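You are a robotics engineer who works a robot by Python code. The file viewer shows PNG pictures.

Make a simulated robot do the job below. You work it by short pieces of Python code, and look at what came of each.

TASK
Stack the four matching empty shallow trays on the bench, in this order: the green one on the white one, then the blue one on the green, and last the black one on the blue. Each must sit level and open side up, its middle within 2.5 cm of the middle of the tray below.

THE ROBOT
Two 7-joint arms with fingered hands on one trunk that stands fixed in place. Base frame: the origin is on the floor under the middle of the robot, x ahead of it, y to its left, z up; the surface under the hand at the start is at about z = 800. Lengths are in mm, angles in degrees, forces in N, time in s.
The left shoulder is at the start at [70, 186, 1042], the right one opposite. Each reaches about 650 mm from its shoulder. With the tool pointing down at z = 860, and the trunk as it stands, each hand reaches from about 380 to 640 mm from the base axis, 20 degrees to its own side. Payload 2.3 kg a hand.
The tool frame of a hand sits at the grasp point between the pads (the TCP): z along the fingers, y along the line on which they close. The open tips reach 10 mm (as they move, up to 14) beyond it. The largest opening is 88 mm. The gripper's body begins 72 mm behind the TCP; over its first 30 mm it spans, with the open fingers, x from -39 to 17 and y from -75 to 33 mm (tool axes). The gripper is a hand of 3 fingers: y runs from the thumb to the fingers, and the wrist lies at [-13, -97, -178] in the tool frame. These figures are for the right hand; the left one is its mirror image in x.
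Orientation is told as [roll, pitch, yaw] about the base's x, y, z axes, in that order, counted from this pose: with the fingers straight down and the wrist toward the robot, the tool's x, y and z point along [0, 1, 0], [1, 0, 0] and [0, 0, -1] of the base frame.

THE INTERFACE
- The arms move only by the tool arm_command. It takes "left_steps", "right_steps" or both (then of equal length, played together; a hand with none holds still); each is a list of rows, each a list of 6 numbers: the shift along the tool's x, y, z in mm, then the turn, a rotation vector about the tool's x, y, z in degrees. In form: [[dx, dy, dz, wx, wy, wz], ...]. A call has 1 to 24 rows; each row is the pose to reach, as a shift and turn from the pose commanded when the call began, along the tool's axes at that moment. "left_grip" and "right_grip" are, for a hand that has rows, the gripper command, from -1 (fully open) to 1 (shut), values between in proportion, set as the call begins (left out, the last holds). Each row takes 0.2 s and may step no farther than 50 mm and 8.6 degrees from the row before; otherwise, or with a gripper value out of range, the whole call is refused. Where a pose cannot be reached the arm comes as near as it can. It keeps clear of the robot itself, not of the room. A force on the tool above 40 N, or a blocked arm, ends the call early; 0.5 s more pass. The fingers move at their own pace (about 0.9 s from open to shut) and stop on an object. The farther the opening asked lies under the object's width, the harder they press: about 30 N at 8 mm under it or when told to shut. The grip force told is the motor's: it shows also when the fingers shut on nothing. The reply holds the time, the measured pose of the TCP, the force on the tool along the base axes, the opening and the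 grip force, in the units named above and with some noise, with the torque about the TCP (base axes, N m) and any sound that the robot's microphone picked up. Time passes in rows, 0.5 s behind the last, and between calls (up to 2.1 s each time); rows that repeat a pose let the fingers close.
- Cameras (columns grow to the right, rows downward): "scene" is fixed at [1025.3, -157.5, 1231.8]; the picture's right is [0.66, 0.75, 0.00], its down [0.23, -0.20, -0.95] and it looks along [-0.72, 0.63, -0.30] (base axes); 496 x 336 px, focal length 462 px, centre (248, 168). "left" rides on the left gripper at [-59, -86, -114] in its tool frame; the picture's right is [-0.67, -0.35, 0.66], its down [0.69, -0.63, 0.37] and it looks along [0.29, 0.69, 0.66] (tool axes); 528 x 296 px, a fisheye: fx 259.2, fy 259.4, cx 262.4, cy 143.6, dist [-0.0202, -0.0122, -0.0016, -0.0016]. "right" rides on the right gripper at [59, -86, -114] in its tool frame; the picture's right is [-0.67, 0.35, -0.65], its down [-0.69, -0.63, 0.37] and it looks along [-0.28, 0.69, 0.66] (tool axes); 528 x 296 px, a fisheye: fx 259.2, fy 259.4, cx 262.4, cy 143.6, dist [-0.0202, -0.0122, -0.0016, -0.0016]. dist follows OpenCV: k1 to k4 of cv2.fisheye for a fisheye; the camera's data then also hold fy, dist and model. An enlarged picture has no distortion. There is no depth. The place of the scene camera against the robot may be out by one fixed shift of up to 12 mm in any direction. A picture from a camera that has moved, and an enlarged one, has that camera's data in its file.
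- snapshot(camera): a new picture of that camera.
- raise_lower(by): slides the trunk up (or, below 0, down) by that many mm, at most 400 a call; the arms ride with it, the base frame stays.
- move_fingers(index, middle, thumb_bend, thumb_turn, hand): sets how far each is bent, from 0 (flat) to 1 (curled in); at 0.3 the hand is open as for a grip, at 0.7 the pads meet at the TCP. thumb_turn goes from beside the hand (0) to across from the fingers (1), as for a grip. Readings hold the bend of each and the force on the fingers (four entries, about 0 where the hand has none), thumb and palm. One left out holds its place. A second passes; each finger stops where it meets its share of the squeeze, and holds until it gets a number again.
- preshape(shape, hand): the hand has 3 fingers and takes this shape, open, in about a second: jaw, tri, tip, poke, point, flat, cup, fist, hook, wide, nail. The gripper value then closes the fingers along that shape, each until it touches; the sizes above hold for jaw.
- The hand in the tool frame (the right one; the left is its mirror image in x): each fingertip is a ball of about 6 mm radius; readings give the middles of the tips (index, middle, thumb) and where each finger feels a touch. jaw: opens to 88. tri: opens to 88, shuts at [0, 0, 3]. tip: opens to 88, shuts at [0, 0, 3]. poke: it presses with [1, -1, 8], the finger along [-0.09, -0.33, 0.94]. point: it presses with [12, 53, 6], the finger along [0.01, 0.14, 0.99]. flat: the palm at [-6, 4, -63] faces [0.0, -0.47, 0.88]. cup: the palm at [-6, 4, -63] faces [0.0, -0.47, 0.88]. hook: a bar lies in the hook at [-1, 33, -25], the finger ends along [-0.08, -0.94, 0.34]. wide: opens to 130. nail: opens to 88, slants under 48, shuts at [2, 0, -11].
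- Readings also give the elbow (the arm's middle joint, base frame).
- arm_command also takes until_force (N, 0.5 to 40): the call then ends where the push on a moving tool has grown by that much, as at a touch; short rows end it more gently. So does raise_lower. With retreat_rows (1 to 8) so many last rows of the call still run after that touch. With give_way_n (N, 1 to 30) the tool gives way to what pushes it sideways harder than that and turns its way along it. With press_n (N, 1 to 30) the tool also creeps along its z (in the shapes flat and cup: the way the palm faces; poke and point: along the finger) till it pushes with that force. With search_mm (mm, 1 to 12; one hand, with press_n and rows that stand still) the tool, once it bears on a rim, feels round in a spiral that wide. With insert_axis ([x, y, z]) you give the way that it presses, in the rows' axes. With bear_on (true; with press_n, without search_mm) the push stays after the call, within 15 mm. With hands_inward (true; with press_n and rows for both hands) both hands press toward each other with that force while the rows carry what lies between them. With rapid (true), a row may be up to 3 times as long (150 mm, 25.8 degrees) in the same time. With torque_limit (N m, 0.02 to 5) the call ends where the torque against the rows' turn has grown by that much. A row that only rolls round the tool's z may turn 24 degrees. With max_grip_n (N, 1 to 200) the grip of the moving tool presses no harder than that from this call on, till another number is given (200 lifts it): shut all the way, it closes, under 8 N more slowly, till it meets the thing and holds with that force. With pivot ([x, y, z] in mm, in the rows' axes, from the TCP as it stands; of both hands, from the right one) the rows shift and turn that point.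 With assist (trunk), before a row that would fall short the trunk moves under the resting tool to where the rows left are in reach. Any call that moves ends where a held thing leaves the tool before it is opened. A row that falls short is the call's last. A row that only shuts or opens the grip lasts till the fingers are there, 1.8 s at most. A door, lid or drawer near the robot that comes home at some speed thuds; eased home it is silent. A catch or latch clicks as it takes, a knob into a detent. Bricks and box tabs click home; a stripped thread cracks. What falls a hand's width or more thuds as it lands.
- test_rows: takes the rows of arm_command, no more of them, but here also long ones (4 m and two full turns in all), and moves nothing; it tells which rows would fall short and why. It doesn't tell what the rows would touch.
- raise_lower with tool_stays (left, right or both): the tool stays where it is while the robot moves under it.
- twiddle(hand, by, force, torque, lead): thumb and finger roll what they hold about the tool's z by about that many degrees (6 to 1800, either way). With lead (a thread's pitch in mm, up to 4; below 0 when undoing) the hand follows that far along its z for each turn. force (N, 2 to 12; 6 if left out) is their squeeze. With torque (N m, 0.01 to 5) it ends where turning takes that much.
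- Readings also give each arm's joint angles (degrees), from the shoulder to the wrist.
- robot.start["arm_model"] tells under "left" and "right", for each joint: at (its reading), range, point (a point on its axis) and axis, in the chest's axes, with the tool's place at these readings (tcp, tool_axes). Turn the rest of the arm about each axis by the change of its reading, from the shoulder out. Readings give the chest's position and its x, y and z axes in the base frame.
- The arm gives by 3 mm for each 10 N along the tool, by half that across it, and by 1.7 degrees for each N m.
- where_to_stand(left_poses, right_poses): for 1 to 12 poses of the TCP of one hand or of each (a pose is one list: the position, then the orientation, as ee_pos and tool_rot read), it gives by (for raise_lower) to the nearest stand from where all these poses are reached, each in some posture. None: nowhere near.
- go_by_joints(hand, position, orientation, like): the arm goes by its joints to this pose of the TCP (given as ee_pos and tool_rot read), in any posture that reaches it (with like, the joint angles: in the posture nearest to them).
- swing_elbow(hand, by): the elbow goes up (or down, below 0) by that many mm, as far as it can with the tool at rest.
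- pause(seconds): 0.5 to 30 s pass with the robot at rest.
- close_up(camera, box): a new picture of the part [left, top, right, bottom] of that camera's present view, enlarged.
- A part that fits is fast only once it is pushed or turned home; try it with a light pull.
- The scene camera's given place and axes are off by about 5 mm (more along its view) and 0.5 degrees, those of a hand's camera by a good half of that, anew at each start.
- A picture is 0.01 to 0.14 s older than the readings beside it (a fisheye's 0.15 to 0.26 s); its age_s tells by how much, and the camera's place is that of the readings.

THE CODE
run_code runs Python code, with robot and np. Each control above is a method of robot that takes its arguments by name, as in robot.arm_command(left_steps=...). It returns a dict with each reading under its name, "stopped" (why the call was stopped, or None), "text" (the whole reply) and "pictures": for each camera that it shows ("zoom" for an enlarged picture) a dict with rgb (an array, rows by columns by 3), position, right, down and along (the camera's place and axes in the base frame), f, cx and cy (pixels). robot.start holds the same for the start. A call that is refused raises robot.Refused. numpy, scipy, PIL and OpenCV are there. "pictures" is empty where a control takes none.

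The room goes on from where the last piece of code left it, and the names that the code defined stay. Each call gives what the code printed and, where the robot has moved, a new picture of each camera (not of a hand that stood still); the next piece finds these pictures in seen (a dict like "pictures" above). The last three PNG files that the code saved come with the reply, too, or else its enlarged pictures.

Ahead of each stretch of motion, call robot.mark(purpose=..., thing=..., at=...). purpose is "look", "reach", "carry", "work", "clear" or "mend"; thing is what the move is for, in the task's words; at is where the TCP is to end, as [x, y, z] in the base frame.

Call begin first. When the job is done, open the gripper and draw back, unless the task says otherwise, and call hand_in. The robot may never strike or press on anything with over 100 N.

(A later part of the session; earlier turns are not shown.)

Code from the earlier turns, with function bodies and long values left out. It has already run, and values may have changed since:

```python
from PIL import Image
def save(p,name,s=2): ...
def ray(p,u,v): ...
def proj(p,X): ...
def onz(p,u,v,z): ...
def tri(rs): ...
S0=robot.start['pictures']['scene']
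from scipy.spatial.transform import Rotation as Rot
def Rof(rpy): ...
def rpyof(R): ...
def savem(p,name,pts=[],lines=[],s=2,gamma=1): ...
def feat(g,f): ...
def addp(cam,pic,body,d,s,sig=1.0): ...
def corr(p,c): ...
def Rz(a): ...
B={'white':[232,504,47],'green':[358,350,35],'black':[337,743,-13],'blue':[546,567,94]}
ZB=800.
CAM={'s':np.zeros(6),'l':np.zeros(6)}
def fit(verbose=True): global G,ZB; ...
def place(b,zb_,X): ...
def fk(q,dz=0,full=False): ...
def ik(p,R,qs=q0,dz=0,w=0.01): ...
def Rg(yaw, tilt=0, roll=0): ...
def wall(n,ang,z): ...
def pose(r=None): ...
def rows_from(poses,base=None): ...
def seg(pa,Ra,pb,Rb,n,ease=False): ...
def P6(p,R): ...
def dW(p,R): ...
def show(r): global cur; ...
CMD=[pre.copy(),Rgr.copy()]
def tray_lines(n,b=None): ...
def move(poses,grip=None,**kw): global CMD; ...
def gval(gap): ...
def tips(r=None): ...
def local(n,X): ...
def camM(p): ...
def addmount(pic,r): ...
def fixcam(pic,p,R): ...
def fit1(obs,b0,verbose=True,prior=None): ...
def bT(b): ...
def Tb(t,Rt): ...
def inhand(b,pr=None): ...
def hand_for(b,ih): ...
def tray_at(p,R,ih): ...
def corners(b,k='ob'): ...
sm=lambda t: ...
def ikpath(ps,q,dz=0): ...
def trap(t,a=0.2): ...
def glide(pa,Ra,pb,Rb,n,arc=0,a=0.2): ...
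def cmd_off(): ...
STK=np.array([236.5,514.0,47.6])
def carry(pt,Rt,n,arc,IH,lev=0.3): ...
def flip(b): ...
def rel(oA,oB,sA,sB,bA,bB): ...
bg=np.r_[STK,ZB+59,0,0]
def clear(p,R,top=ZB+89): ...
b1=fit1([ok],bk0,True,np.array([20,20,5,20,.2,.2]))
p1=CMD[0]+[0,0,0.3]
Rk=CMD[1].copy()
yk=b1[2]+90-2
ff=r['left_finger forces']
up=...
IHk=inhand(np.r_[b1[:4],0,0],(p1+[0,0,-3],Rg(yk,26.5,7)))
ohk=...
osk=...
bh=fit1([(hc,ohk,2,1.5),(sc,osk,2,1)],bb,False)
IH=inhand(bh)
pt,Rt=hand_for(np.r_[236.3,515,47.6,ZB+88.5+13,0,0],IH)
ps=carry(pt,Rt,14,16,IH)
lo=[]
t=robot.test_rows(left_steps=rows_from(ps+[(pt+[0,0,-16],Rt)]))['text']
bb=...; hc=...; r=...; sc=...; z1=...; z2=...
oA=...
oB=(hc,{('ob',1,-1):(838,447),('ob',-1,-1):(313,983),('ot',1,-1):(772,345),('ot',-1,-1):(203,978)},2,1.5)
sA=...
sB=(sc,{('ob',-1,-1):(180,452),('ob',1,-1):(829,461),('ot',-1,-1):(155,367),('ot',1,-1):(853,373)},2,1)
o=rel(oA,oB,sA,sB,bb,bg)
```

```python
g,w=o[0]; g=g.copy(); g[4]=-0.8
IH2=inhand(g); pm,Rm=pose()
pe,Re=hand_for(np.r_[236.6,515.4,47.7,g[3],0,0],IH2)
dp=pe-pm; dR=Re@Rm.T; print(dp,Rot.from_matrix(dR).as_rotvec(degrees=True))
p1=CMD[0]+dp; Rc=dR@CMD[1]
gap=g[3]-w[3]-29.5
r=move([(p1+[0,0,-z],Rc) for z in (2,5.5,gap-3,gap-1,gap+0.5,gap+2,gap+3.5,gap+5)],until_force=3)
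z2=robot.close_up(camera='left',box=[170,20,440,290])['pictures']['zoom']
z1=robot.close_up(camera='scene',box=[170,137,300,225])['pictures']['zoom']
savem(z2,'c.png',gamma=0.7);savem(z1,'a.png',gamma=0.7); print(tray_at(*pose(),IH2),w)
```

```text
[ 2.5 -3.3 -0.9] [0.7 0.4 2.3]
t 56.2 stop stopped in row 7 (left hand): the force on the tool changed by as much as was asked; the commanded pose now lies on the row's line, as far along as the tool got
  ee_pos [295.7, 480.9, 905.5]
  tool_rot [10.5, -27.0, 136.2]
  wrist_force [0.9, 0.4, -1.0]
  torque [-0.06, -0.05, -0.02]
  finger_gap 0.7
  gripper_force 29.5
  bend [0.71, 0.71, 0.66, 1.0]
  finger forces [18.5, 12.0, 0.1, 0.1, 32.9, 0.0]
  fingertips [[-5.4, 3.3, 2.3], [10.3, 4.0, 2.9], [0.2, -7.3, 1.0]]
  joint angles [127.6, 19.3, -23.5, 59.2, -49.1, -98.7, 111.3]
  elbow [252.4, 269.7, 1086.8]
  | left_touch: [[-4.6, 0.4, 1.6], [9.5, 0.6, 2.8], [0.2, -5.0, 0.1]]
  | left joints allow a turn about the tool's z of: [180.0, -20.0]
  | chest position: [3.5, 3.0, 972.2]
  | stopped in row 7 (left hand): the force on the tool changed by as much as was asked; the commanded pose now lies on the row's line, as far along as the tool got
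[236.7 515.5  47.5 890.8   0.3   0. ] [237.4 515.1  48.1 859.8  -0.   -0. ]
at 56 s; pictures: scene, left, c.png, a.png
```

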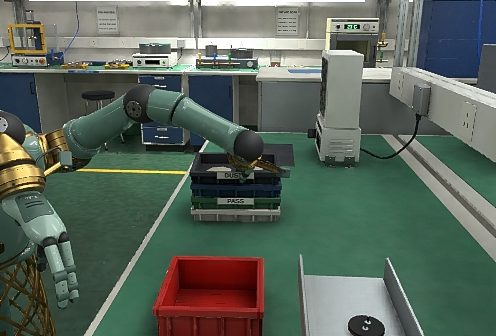

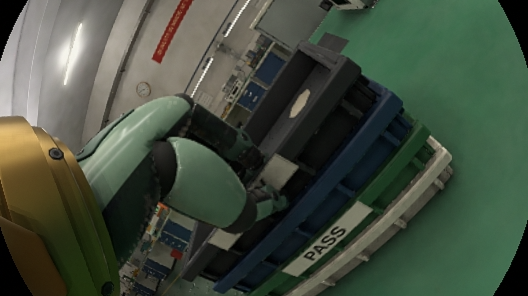

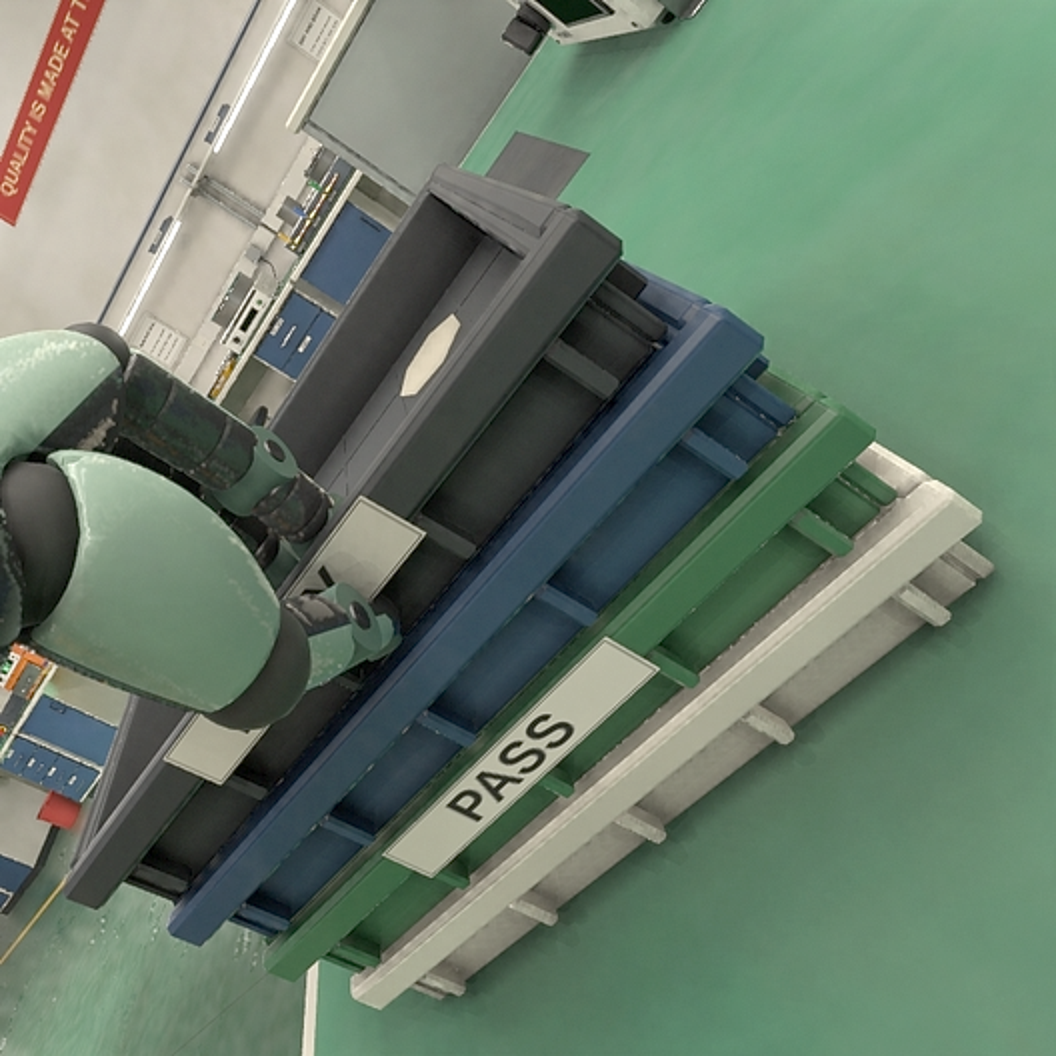

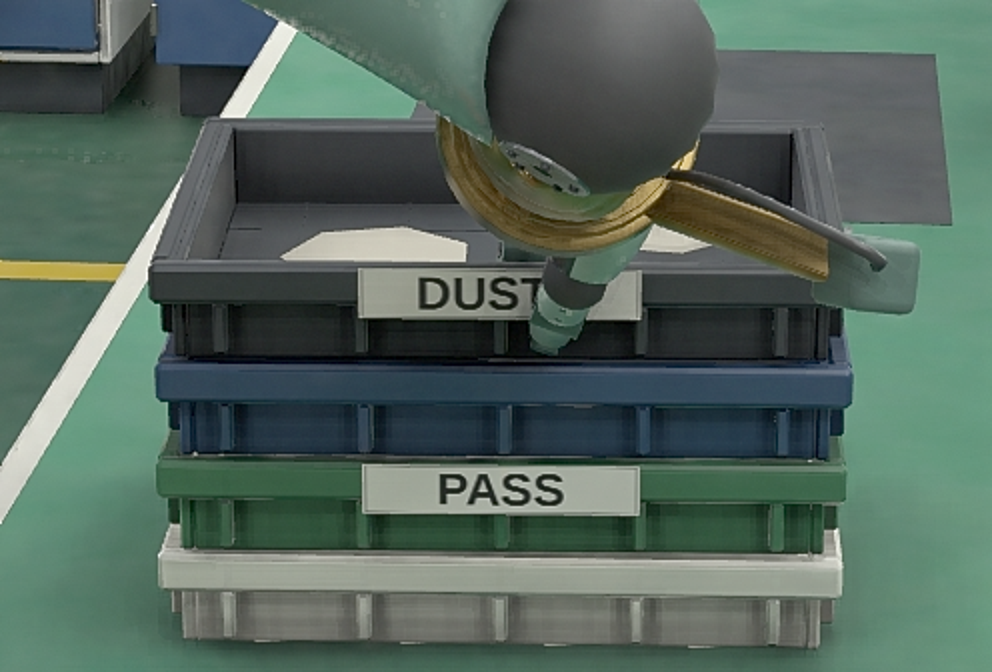

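```python
p1,Rc=CMD[0].copy(),CMD[1].copy()
pend=p1+[15,-75,105]; Rend=Rg(125,15,0)
a=[(p1+[0,0,z],Rc) for z in (0,0.5,2,4,14,32,52)]
b=glide(a[-1][0],Rc,pend,Rend,6,arc=8,a=0.25)
t=robot.test_rows(left_steps=rows_from(a+b))['text'];print(t,[clear(p,R,ZB+118)[0] for p,R in b])
robot.mark(purpose='clear',thing='black tray',at=list(map(float,pend)))
r=move(a,gval(34))
if 'every row' in t and r['stopped'] is None and max(r['left_finger forces'])<0.6:
    r=move(b,-1.0)
z2=robot.close_up(camera='left',box=[200,10,480,290])['pictures']['zoom']
z1=robot.close_up(camera='scene',box=[170,137,300,225])['pictures']['zoom']
hc=corr(fixcam(z2,*pose()),CAM['l']); sc=corr(z1,CAM['s']); bk=np.r_[STK,ZB+88.5,0,0]
savem(hc,'c.png',gamma=0.7,lines=tray_lines('black',bk));savem(sc,'a.png',gamma=0.7,lines=tray_lines('black',bk))
```

```text
every row is in reach
left fingertips at the last pose, as now bent (base frame): [[312.0, 410.0, 1008.0], [299.0, 403.0, 1008.0], [314.0, 399.0, 1007.0]] [np.float64(25.6), np.float64(46.8), np.float64(67.2), np.float64(79.3), np.float64(88.1), np.float64(90.7)]
t 59.2 stop None
  ee_pos [294.9, 479.0, 957.5]
  tool_rot [10.7, -27.1, 136.4]
  wrist_force [0.1, 0.3, -0.4]
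  torque [0.01, 0.02, 0.02]
  finger_gap 34.2
  gripper_force 0.0
  bend [0.55, 0.55, 0.53, 1.0]
  finger forces [0.0, 0.1, 0.0, 0.0, 0.0, 0.0]
  fingertips [[-6.0, 23.1, 3.0], [8.6, 22.6, 3.9], [0.3, -24.2, 1.7]]
  joint angles [131.9, 17.8, -26.2, 53.4, -50.4, -104.3, 102.5]
  elbow [243.4, 267.2, 1098.5]
  | left joints allow a turn about the tool's z of: [170.0, -10.0]
  | chest position: [3.5, 2.9, 972.2]
t 61.0 stop None
  ee_pos [310.8, 405.9, 1010.9]
  tool_rot [0.0, -14.8, 125.0]
  wrist_force [-0.6, -1.0, -0.6]
  torque [-0.01, -0.01, -0.02]
  finger_gap 81.3
  gripper_force 0.1
  bend [0.3, 0.3, 0.35, 0.97]
  finger forces [0.0, 0.0, 0.0, 0.0, 0.0, 0.0]
  fingertips [[-4.6, 48.7, 2.4], [9.4, 49.5, 3.1], [-0.1, -50.0, 1.7]]
  joint angles [158.2, 4.9, -18.4, 78.0, -47.1, -95.6, 108.0]
  elbow [173.5, 215.0, 1176.0]
  | left joints allow a turn about the tool's z of: [190.0, -30.0]
  | chest position: [5.1, 2.0, 971.4]
at 61 s; pictures: scene, left, c.png, a.png
```

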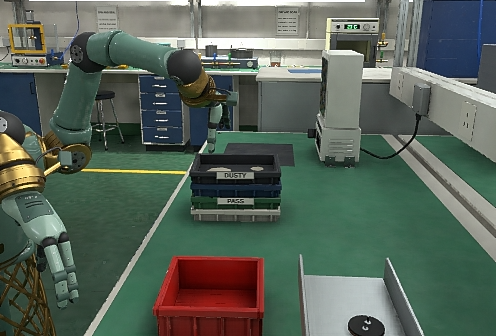

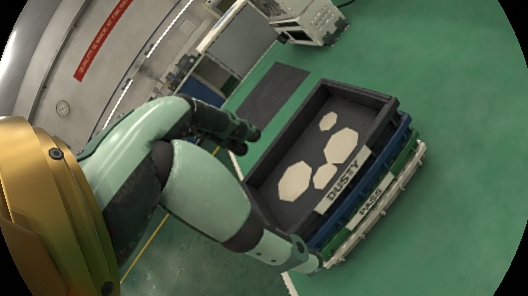

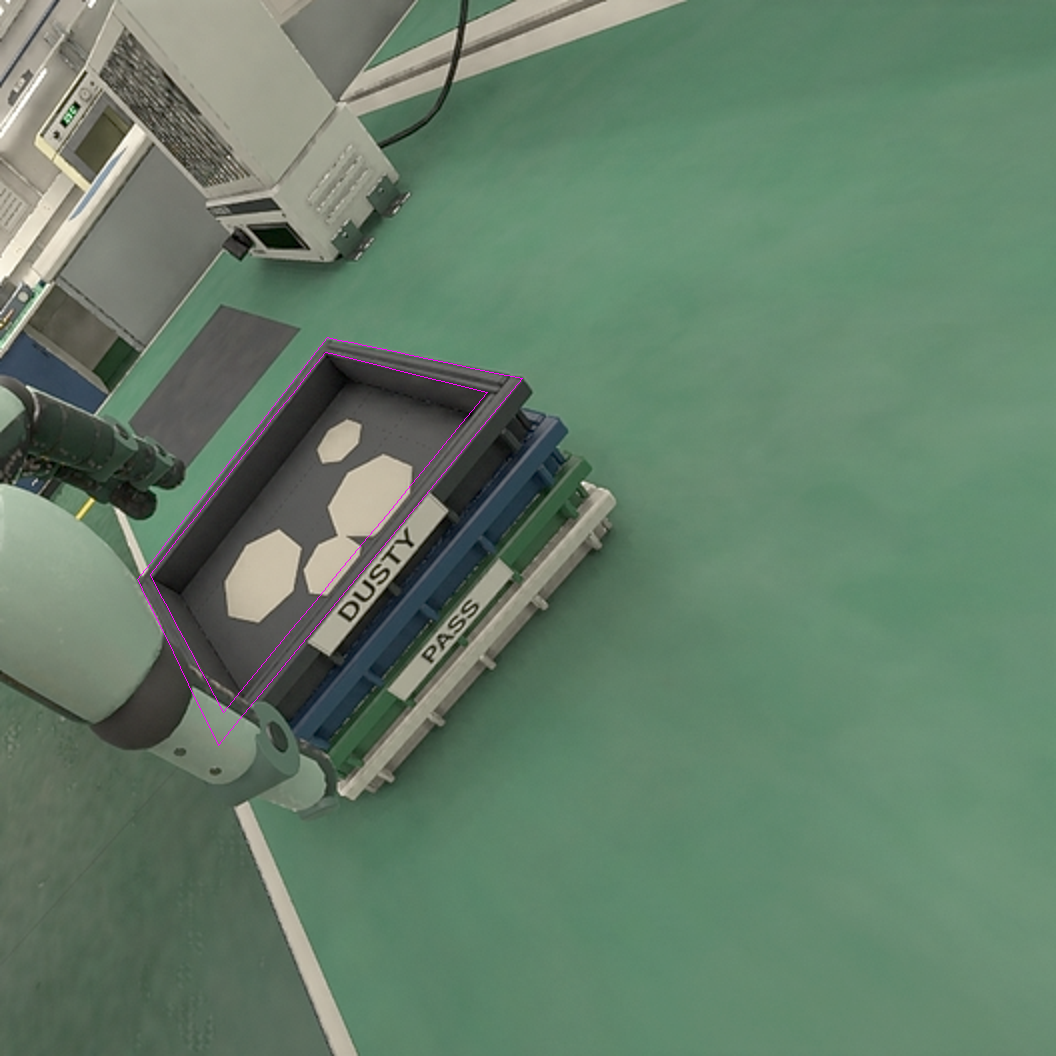

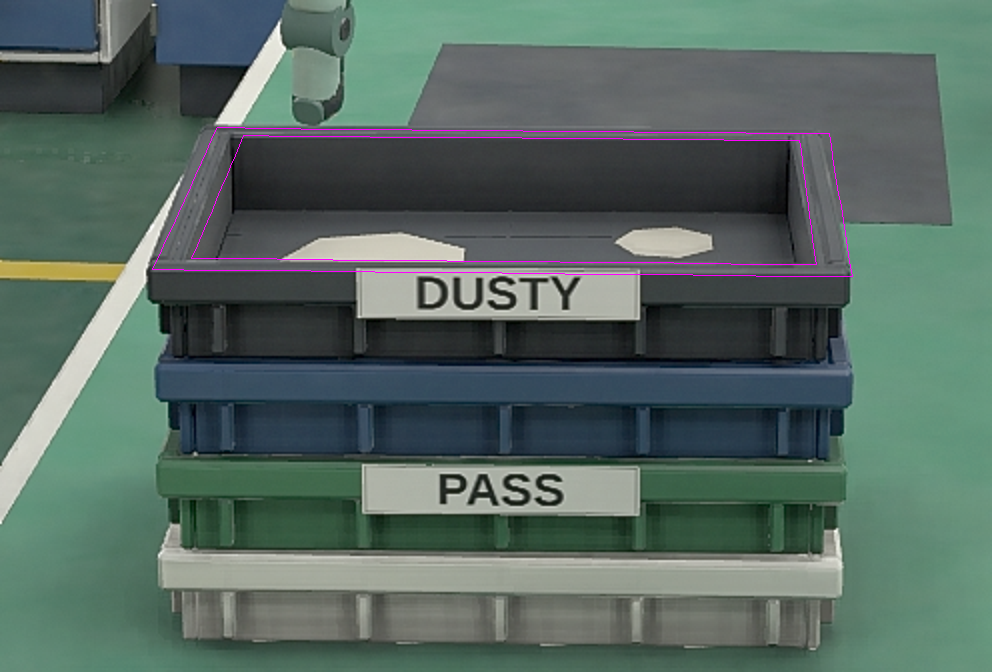

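```python
fb=fit1([(sc,{('ob',-1,-1):(174,356),('ob',1,-1):(826,362),('ot',-1,-1):(146,267),('ot',1,-1):(850,273),('it',-1,1):(231,135),('if',-1,1):(234,211),('it',1,1):(789,138),('if',1,1):(787,214)},2,1),
 (hc,{('it',1,1):(326,355),('if',1,1):(348,380),('it',-1,1):(153,583),('ot',1,-1):(521,377),('ot',1,1):(327,341)},2,1.5)],bk,False)
print('black',fb,'white',B['white'])
s=robot.snapshot(camera='scene')['pictures']['scene']
Image.fromarray(np.hstack([S0['rgb'],s['rgb']]).astype(np.uint8)).resize((1488,504),Image.BICUBIC).save('a.png')
```

```text
black [238.9 509.   48.7 893.   -0.2   0.1] white [236.9 513.   47.6]
at 63 s; pictures: a.png
```

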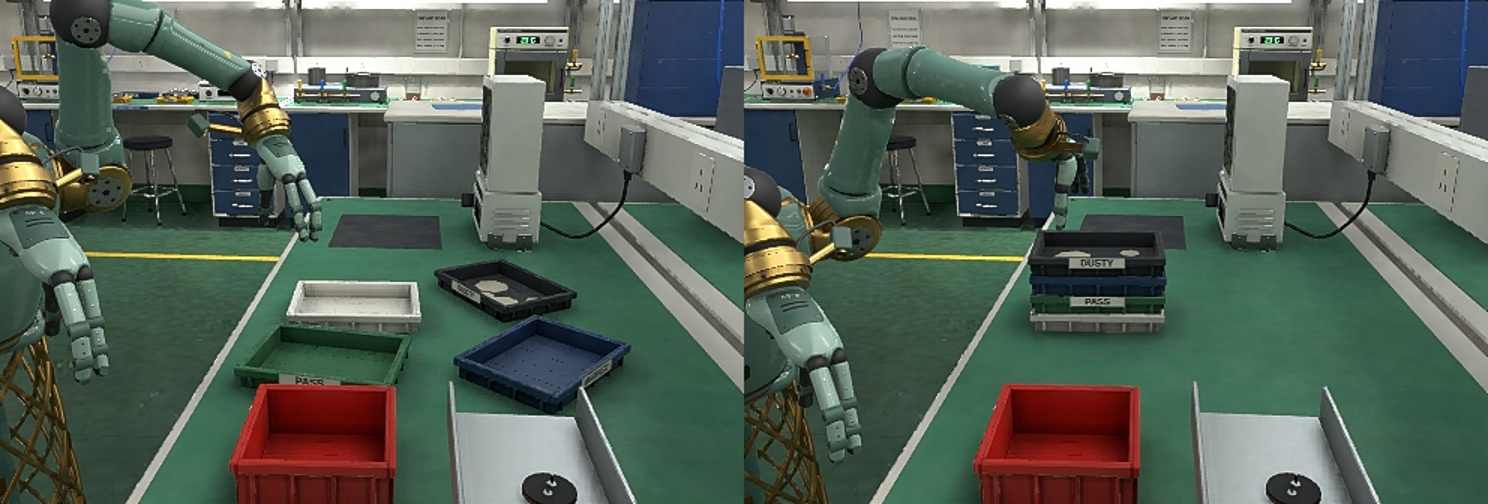

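Request:
hand_in()

```text
Handed in.
```

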